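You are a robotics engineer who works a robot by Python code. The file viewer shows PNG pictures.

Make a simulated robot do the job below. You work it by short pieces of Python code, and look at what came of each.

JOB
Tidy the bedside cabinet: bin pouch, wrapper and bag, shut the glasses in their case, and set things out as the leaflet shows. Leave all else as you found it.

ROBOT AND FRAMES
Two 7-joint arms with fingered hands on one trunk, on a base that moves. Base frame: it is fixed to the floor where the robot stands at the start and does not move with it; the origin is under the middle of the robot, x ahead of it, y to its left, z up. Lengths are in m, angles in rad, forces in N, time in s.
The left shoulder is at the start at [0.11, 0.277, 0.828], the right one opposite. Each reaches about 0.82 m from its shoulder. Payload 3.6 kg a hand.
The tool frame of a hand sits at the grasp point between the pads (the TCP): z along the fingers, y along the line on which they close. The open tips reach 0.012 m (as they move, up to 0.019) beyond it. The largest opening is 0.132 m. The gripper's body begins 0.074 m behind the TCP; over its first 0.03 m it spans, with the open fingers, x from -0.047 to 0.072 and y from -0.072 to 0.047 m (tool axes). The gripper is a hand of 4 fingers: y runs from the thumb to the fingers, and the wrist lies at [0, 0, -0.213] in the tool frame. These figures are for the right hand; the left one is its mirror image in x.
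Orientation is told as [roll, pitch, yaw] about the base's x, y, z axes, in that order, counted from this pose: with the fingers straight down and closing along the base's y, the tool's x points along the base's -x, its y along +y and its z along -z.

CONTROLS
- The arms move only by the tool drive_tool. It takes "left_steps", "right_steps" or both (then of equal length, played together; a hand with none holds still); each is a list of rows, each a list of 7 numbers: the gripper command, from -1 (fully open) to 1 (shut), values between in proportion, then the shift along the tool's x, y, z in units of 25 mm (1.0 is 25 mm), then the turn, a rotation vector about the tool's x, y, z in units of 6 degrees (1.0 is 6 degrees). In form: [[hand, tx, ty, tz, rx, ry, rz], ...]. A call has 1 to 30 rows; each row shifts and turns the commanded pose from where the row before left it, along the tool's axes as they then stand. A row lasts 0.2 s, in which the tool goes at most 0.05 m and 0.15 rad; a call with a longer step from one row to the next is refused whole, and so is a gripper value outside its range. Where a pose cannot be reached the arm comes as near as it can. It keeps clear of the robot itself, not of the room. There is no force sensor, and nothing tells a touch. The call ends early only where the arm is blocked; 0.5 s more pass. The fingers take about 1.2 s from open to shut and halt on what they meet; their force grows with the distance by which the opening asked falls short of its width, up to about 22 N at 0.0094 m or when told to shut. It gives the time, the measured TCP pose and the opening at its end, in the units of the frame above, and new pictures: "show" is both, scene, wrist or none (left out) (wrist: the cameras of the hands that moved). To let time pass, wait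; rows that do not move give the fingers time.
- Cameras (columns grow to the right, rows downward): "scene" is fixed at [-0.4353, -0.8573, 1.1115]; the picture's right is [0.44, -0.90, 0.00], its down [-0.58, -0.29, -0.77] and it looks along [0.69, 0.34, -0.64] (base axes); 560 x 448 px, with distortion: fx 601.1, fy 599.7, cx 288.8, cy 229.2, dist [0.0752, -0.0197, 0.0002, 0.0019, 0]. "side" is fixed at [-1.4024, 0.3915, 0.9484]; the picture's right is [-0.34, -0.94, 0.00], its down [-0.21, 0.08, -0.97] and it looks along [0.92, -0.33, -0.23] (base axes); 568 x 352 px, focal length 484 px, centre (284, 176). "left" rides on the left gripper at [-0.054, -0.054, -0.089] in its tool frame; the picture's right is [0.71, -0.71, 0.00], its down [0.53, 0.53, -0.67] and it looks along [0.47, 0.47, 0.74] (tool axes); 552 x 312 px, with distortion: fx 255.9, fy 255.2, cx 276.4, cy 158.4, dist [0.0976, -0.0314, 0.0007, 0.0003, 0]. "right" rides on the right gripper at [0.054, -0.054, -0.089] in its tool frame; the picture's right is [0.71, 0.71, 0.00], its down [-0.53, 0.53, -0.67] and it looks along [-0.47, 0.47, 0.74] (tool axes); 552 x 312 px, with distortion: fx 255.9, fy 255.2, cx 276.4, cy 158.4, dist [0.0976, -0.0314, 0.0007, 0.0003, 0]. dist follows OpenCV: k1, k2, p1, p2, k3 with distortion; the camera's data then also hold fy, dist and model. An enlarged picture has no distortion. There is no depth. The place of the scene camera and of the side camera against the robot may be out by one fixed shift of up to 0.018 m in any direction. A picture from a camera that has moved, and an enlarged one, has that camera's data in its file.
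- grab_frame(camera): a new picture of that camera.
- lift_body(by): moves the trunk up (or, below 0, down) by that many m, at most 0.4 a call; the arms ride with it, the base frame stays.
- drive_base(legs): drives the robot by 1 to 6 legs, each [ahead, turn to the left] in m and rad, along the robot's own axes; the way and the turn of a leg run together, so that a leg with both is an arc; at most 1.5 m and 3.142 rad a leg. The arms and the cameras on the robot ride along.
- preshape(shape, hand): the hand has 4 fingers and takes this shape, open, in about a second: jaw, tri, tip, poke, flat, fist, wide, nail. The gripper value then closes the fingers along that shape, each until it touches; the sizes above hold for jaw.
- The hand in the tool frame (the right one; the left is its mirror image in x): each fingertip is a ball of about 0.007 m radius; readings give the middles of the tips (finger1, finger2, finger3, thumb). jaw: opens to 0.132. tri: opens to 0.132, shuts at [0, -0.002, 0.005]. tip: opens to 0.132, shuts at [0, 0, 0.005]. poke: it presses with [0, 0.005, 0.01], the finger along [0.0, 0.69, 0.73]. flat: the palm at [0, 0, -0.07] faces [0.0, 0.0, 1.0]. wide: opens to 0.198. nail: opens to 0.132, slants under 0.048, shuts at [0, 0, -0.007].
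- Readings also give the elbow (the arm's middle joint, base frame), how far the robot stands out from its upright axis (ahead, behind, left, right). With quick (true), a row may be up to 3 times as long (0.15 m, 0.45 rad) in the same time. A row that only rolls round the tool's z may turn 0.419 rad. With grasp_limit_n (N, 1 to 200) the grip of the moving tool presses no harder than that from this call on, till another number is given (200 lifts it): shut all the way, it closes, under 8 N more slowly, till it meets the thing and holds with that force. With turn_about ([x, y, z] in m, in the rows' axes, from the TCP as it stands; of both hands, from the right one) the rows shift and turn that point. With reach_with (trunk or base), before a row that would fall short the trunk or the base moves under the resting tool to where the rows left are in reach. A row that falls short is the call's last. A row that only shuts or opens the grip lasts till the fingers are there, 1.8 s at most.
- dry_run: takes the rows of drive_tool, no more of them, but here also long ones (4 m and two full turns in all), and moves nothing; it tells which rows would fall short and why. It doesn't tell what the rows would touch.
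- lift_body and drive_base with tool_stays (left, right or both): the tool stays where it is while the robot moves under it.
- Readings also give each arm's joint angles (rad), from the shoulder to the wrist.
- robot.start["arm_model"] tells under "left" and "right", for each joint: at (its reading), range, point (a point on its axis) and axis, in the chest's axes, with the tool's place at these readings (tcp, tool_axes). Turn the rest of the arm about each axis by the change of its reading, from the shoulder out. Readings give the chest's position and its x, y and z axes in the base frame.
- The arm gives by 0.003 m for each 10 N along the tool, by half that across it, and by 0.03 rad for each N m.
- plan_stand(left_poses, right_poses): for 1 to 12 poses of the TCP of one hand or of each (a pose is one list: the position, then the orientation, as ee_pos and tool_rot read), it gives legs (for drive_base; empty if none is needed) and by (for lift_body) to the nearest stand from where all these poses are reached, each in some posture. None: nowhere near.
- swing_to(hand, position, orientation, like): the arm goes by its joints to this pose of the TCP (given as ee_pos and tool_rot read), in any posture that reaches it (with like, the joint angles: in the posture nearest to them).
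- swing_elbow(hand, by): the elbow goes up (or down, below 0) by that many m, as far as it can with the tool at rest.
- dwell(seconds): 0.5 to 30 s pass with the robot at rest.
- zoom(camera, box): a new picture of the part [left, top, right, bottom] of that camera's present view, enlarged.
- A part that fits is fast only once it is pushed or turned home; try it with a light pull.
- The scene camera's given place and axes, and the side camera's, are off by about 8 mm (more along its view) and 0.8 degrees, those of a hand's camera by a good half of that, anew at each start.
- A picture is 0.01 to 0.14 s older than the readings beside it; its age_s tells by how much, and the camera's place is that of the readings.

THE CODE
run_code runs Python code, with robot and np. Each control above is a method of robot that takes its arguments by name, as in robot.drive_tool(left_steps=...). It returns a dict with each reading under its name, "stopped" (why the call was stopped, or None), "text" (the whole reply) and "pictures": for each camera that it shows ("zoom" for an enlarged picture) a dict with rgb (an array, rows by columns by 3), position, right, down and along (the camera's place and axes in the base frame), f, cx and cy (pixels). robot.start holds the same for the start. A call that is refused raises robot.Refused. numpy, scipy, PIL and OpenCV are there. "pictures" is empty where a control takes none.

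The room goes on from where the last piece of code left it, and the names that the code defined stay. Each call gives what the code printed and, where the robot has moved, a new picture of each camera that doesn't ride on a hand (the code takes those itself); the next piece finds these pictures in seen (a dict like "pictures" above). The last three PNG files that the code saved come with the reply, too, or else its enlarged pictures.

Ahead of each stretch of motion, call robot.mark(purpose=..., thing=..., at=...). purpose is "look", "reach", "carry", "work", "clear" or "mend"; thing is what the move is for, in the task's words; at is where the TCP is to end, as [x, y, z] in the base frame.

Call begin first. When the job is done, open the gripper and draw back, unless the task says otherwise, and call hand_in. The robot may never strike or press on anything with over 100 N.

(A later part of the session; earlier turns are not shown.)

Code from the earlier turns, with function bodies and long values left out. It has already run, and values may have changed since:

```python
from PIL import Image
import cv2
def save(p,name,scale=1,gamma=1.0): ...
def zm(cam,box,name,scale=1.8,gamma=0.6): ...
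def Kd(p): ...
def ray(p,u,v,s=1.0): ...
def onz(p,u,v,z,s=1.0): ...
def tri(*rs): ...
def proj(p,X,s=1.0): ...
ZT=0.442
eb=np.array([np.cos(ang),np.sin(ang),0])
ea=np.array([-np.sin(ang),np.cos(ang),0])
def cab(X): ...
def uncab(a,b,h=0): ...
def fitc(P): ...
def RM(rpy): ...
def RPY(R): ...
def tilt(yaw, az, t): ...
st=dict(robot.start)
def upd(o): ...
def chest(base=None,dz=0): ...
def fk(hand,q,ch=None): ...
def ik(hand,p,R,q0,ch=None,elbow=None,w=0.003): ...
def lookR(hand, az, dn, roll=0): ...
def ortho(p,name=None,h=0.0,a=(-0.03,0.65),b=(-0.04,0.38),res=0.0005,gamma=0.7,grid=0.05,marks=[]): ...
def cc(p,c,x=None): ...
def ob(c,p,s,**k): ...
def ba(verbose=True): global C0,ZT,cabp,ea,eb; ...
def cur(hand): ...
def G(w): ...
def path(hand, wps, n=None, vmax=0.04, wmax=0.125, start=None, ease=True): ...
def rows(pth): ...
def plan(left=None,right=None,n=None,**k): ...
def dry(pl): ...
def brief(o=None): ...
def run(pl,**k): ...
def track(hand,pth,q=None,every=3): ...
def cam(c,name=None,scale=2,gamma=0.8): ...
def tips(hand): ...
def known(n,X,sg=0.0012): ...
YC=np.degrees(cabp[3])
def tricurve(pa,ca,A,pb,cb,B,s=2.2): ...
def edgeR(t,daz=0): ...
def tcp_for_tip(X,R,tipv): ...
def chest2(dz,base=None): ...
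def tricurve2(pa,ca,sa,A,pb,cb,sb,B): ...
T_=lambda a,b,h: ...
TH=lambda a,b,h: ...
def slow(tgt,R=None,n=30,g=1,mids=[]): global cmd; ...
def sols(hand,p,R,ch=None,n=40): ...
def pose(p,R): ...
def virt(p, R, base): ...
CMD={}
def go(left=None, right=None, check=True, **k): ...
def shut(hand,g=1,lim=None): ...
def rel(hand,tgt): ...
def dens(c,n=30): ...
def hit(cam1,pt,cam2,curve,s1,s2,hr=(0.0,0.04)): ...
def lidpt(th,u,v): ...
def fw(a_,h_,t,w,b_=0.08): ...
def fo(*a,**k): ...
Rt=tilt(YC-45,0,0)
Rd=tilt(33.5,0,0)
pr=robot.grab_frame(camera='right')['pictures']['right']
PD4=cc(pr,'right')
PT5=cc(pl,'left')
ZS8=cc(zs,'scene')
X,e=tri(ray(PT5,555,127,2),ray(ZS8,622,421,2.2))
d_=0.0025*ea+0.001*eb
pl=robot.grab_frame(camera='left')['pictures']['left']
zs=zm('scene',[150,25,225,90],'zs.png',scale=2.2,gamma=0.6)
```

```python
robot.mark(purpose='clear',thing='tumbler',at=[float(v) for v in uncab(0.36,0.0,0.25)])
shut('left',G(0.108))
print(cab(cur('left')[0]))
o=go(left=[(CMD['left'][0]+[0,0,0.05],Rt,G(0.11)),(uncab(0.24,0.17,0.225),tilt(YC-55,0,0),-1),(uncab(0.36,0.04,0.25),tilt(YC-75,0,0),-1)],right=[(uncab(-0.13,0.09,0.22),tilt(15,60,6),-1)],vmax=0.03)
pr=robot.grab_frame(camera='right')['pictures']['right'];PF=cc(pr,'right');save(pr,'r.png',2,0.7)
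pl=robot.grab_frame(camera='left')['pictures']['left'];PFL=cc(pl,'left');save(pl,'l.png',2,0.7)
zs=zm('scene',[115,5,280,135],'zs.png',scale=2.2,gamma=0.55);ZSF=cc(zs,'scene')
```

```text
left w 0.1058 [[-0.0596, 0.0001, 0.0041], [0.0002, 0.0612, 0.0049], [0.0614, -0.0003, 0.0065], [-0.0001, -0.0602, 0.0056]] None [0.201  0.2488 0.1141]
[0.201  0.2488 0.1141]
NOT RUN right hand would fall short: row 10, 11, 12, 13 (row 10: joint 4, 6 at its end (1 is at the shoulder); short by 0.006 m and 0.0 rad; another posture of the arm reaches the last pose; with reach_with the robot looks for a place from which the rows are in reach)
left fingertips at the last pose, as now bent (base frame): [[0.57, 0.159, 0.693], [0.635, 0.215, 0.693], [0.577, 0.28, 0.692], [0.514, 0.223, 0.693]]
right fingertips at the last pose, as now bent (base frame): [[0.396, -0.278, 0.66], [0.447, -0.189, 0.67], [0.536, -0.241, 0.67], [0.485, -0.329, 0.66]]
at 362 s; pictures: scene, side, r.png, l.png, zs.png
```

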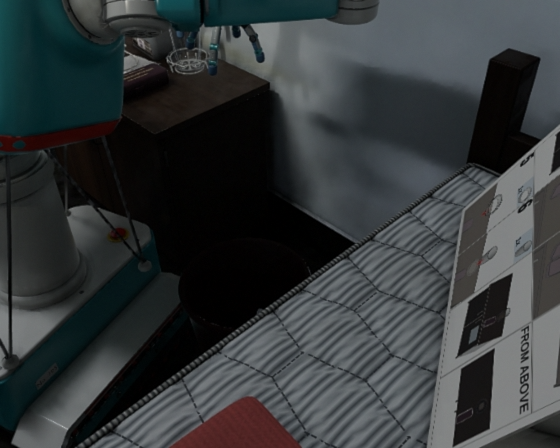

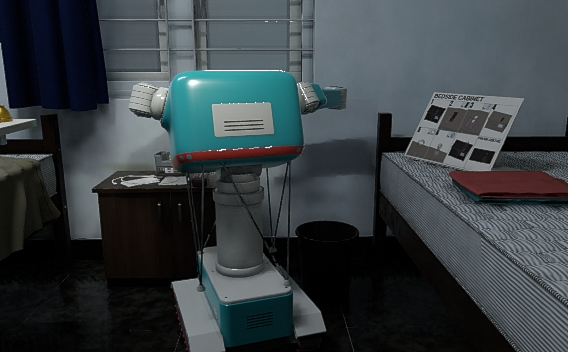

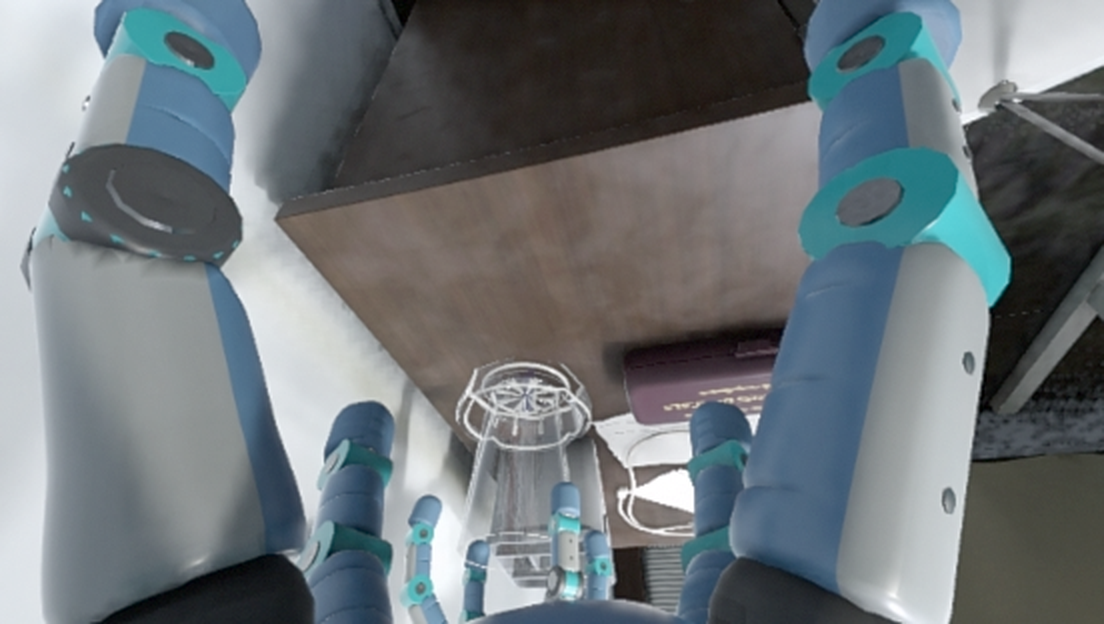

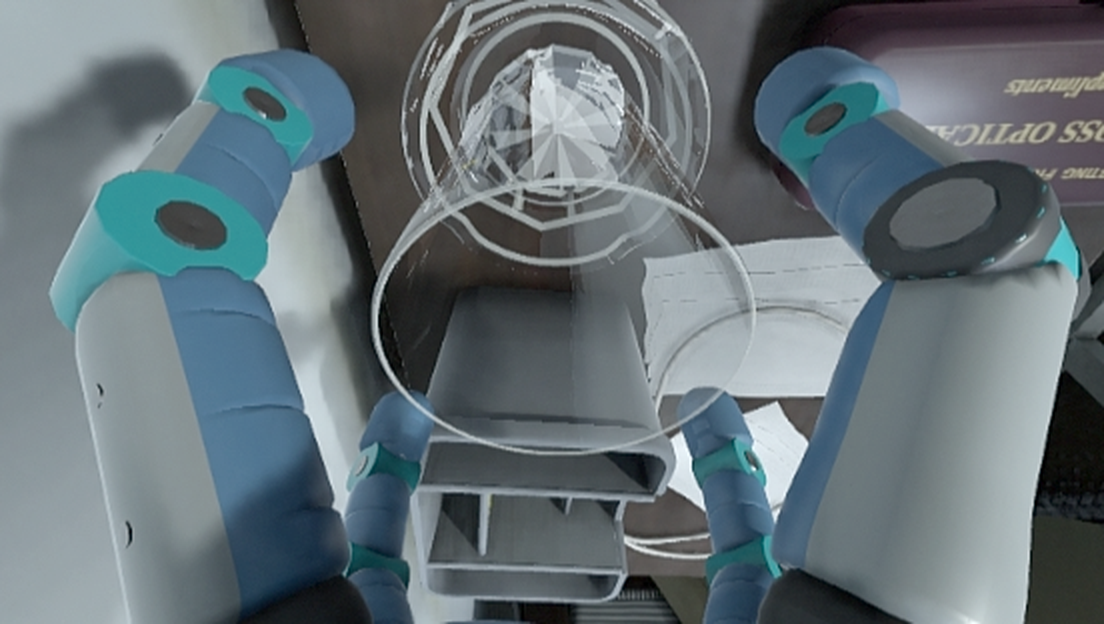

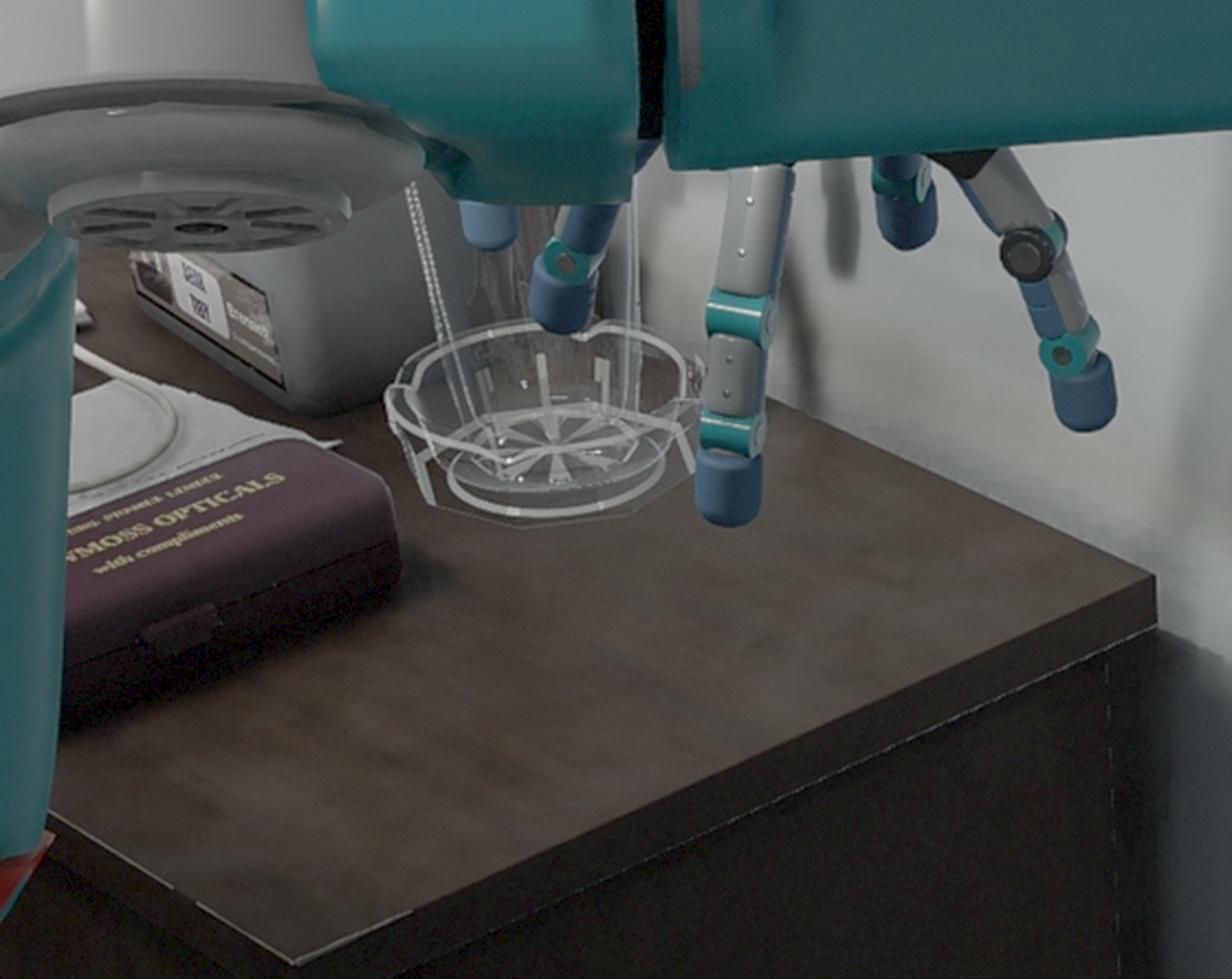

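```python
o=go(left=[(CMD['left'][0]+[0,0,0.05],Rt,G(0.11)),(uncab(0.24,0.17,0.225),tilt(YC-57,0,0),-1),(uncab(0.36,0.03,0.25),tilt(YC-85,0,0),-1)],vmax=0.03)
pr=robot.grab_frame(camera='right')['pictures']['right'];PF=cc(pr,'right')
pl=robot.grab_frame(camera='left')['pictures']['left'];PFL=cc(pl,'left');save(pl,'l.png',2,0.7)
zr=zm('right',[200,150,400,300],'zr.png',scale=2.6,gamma=0.7)
zd=zm('side',[85,145,225,200],'zd.png',scale=2.4,gamma=0.6)
```

```text
left err mm [-0.0369 -1.9133  0.0673] deg 0.28
left [0.5643 0.2213 0.6994] cab [0.3582 0.0306 0.2501] rot [0.003, 0.002, -1.804] w 0.1314 q [1.717, 1.267, -0.969, 2.182, -1.323, 1.723, -2.025] el [0.4748, 0.4907, 0.8609]
right [ 0.5557 -0.2148  0.5993] cab [-0.058   0.1611  0.15  ] rot [0.09, -0.099, 0.205] w 0.1313 q [1.408, 1.243, -0.96, 2.32, 1.492, -1.506, -0.401] el [0.4513, -0.5124, 0.7934]
t 365.9 base [0.1378, 0.0007, -0.008] chest [0.2051, -0.0013, 0.8099]
at 366 s; pictures: scene, side, l.png, zr.png, zd.png
```

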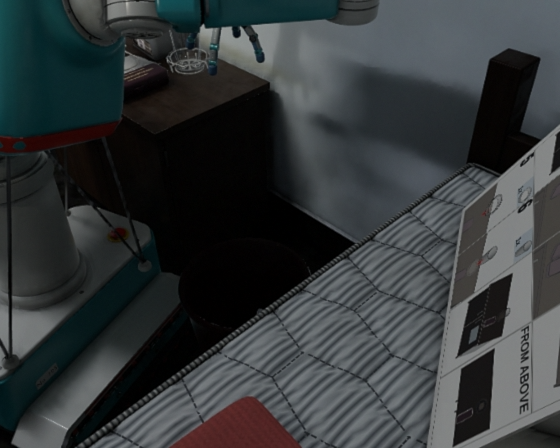

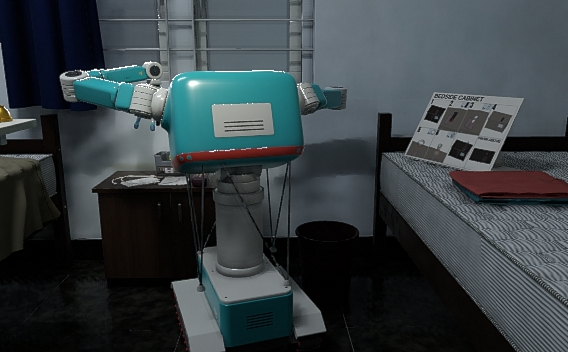

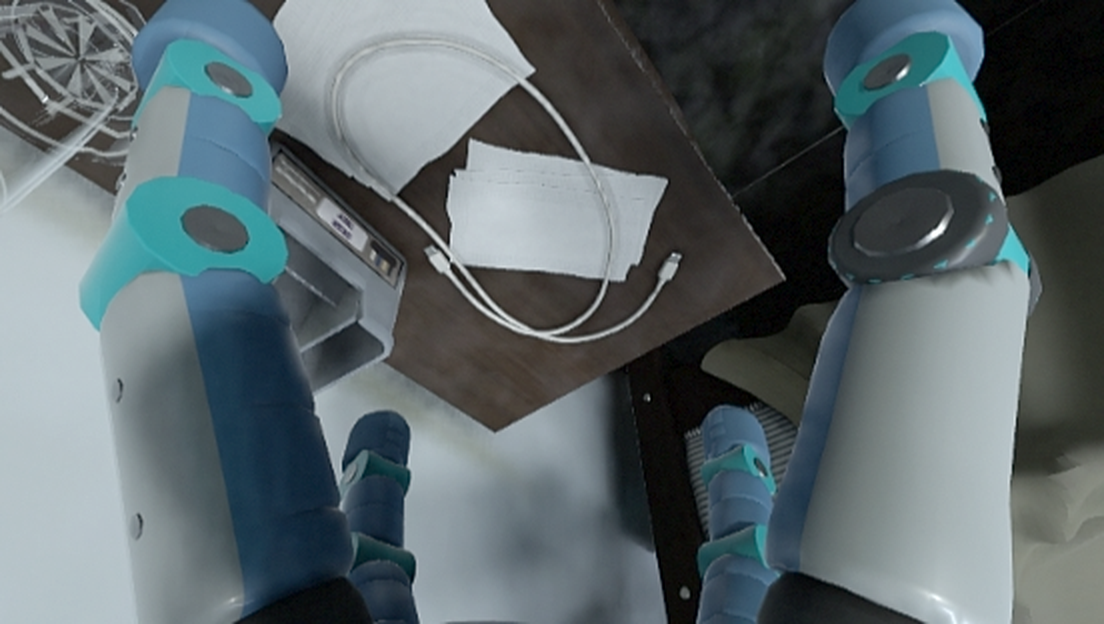

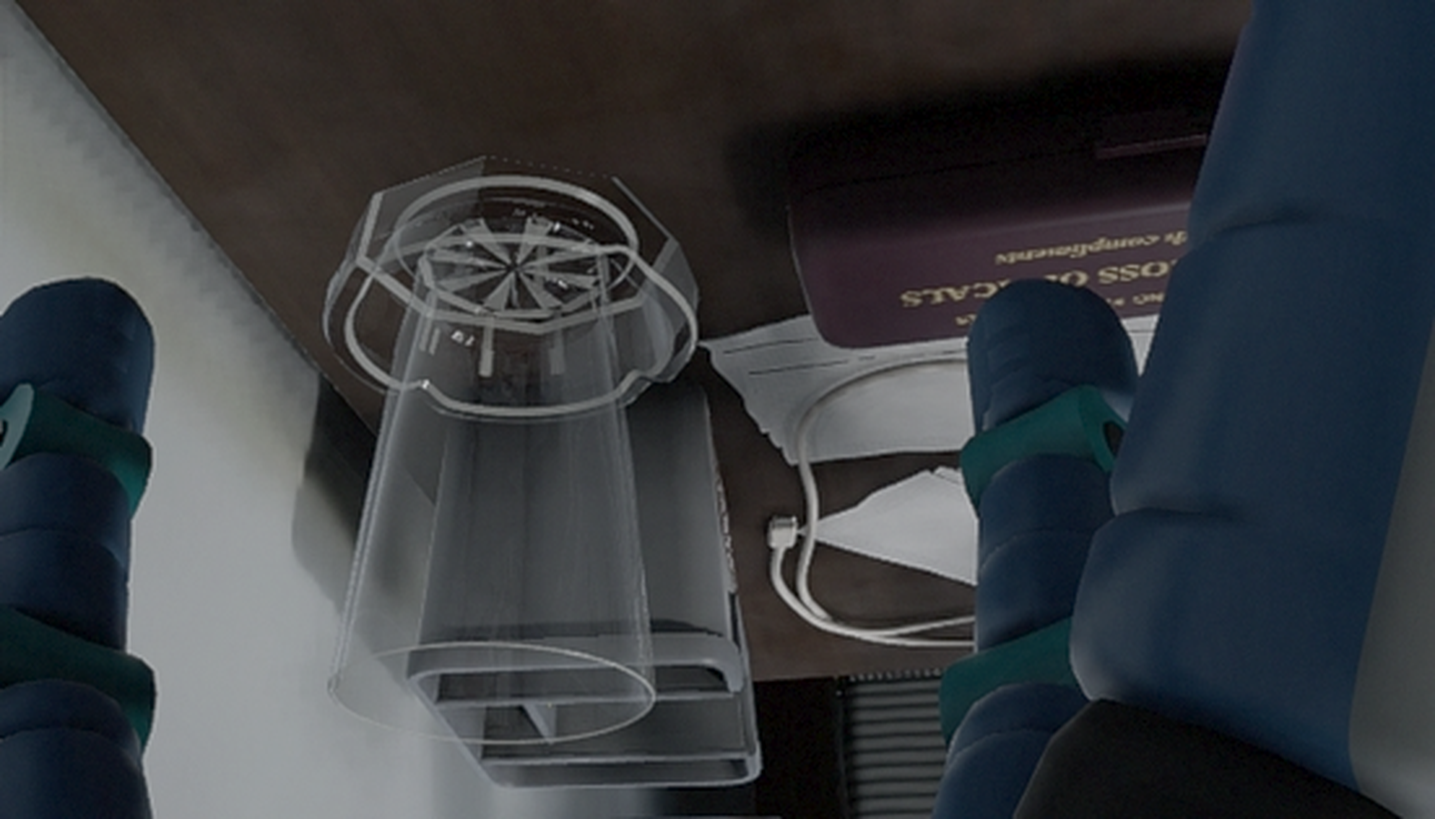

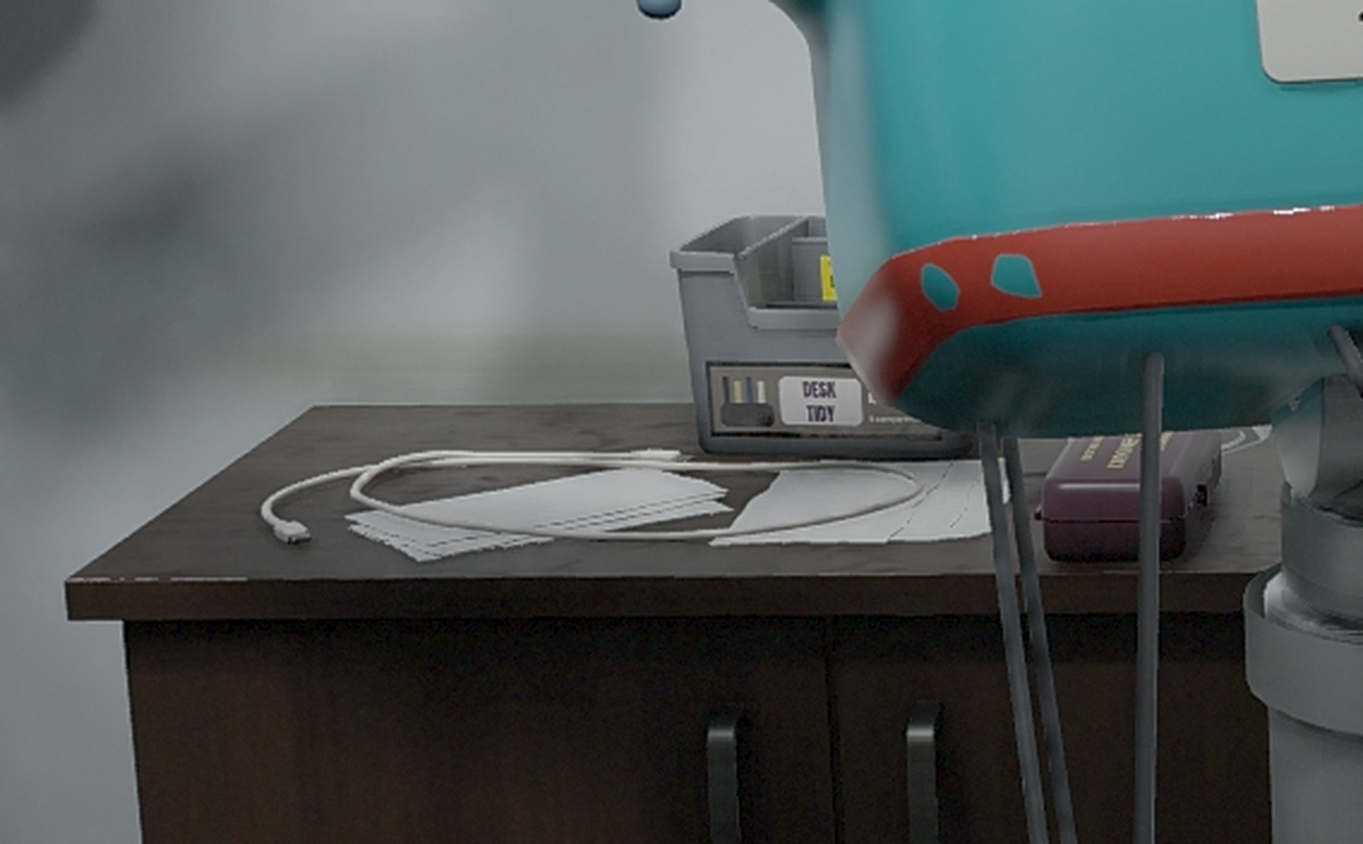

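```python
src=np.float32([(489,882),(535,495),(699,393),(671,790)]);dst=np.float32([(0,0),(0.621,0),(0.621,0.333),(0,0.333)])
Hm=cv2.getPerspectiveTransform(src,dst)
q=cv2.perspectiveTransform(np.float32([[(633,680),(508,768),(510,735),(589,689),(590,722),(541,757)]]),Hm)[0]
print('leaflet dish',q[0],'case centre',q[1:5].mean(0),'latch',q[5])
zs=zm('scene',[150,25,225,90],'zs.png',scale=2.2,gamma=0.6);ZE=cc(zs,'scene')
X,e=tri(ray(cc(zr,'right'),514,268,2.6),ray(PFL,82,63,2),ray(ZE,640,595,2.2));print('tumbler base',cab(X),np.round(e,4))
A=[np.asarray(robot.start['pictures'][c]['rgb']) for c in('side','scene')];B=[np.asarray(seen[c]['rgb']) for c in('side','scene')]
up=lambda x:cv2.resize((255*(x/255.)**0.55).astype(np.uint8),None,fx=2,fy=2,interpolation=cv2.INTER_CUBIC)
Image.fromarray(np.vstack([up(A[0])[120:640],up(B[0])[120:640]])).save('cmp.png')
```

```text
leaflet dish [0.1964 0.2465] case centre [0.1919 0.0875] latch [0.153  0.0778]
tumbler base [0.2002 0.2465 0.0079] [0.0016 0.0027 0.0011]
at 366 s; pictures: zs.png, cmp.png
```

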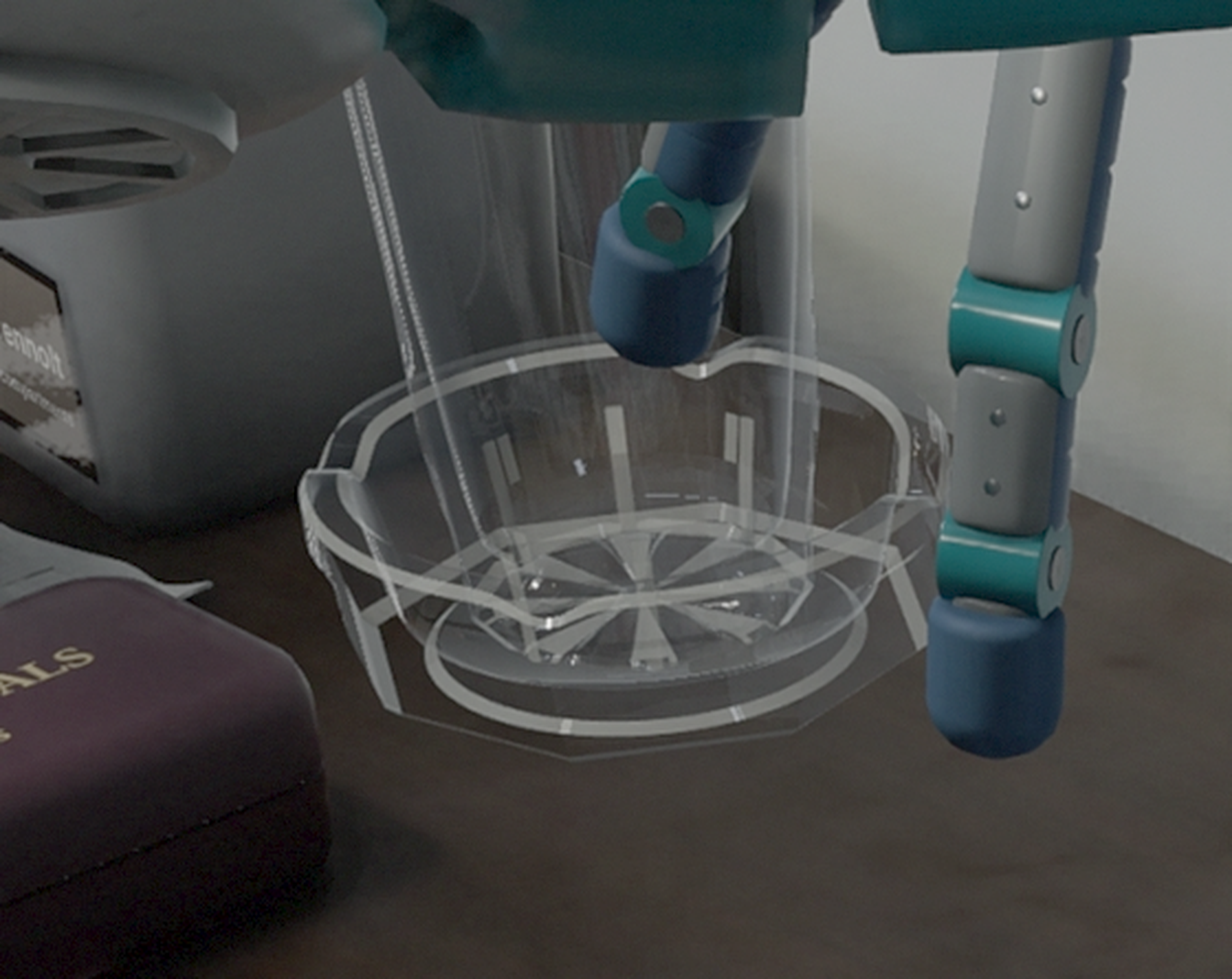

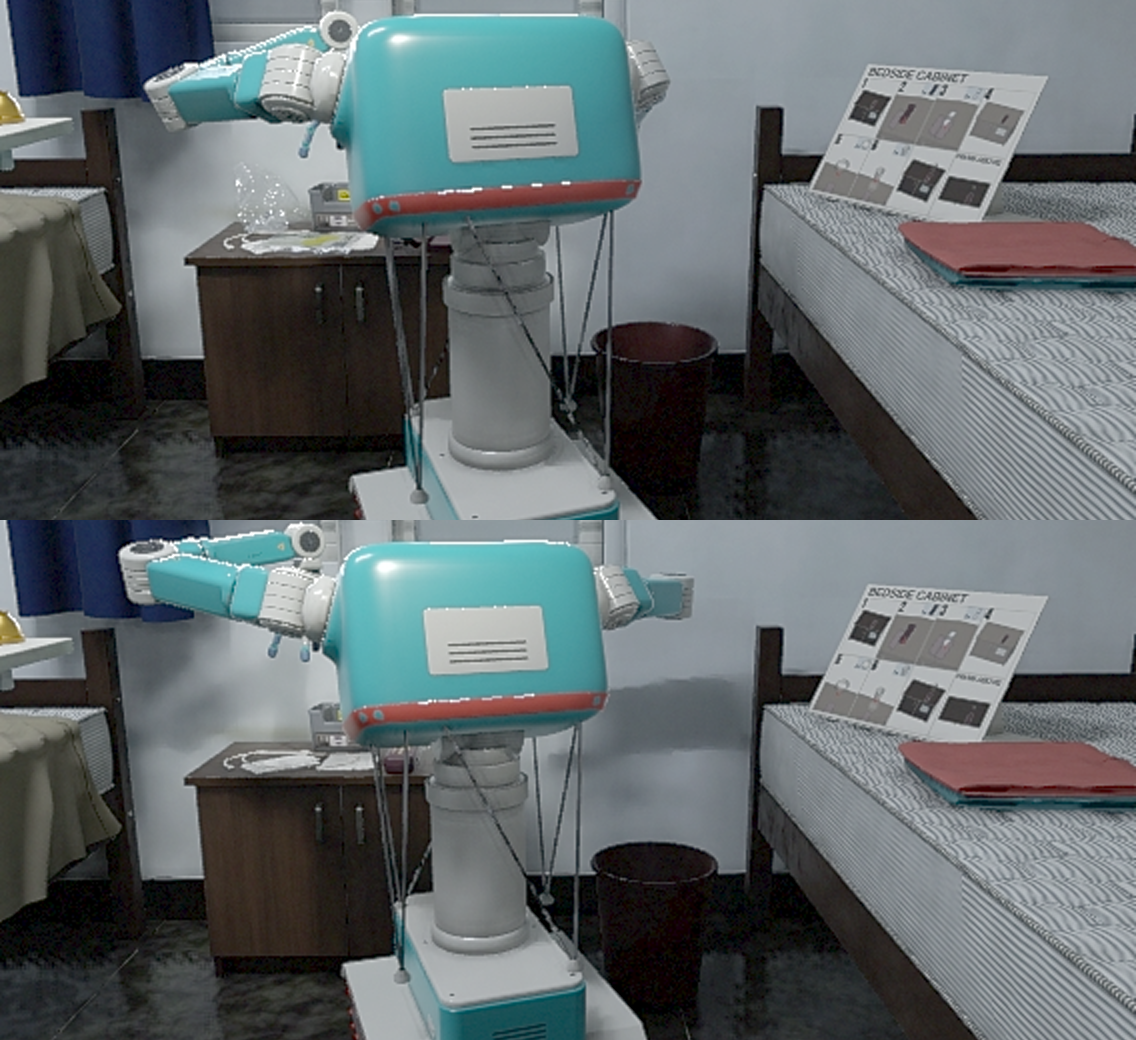

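Request:
hand_in()

```text
Handed in.
```

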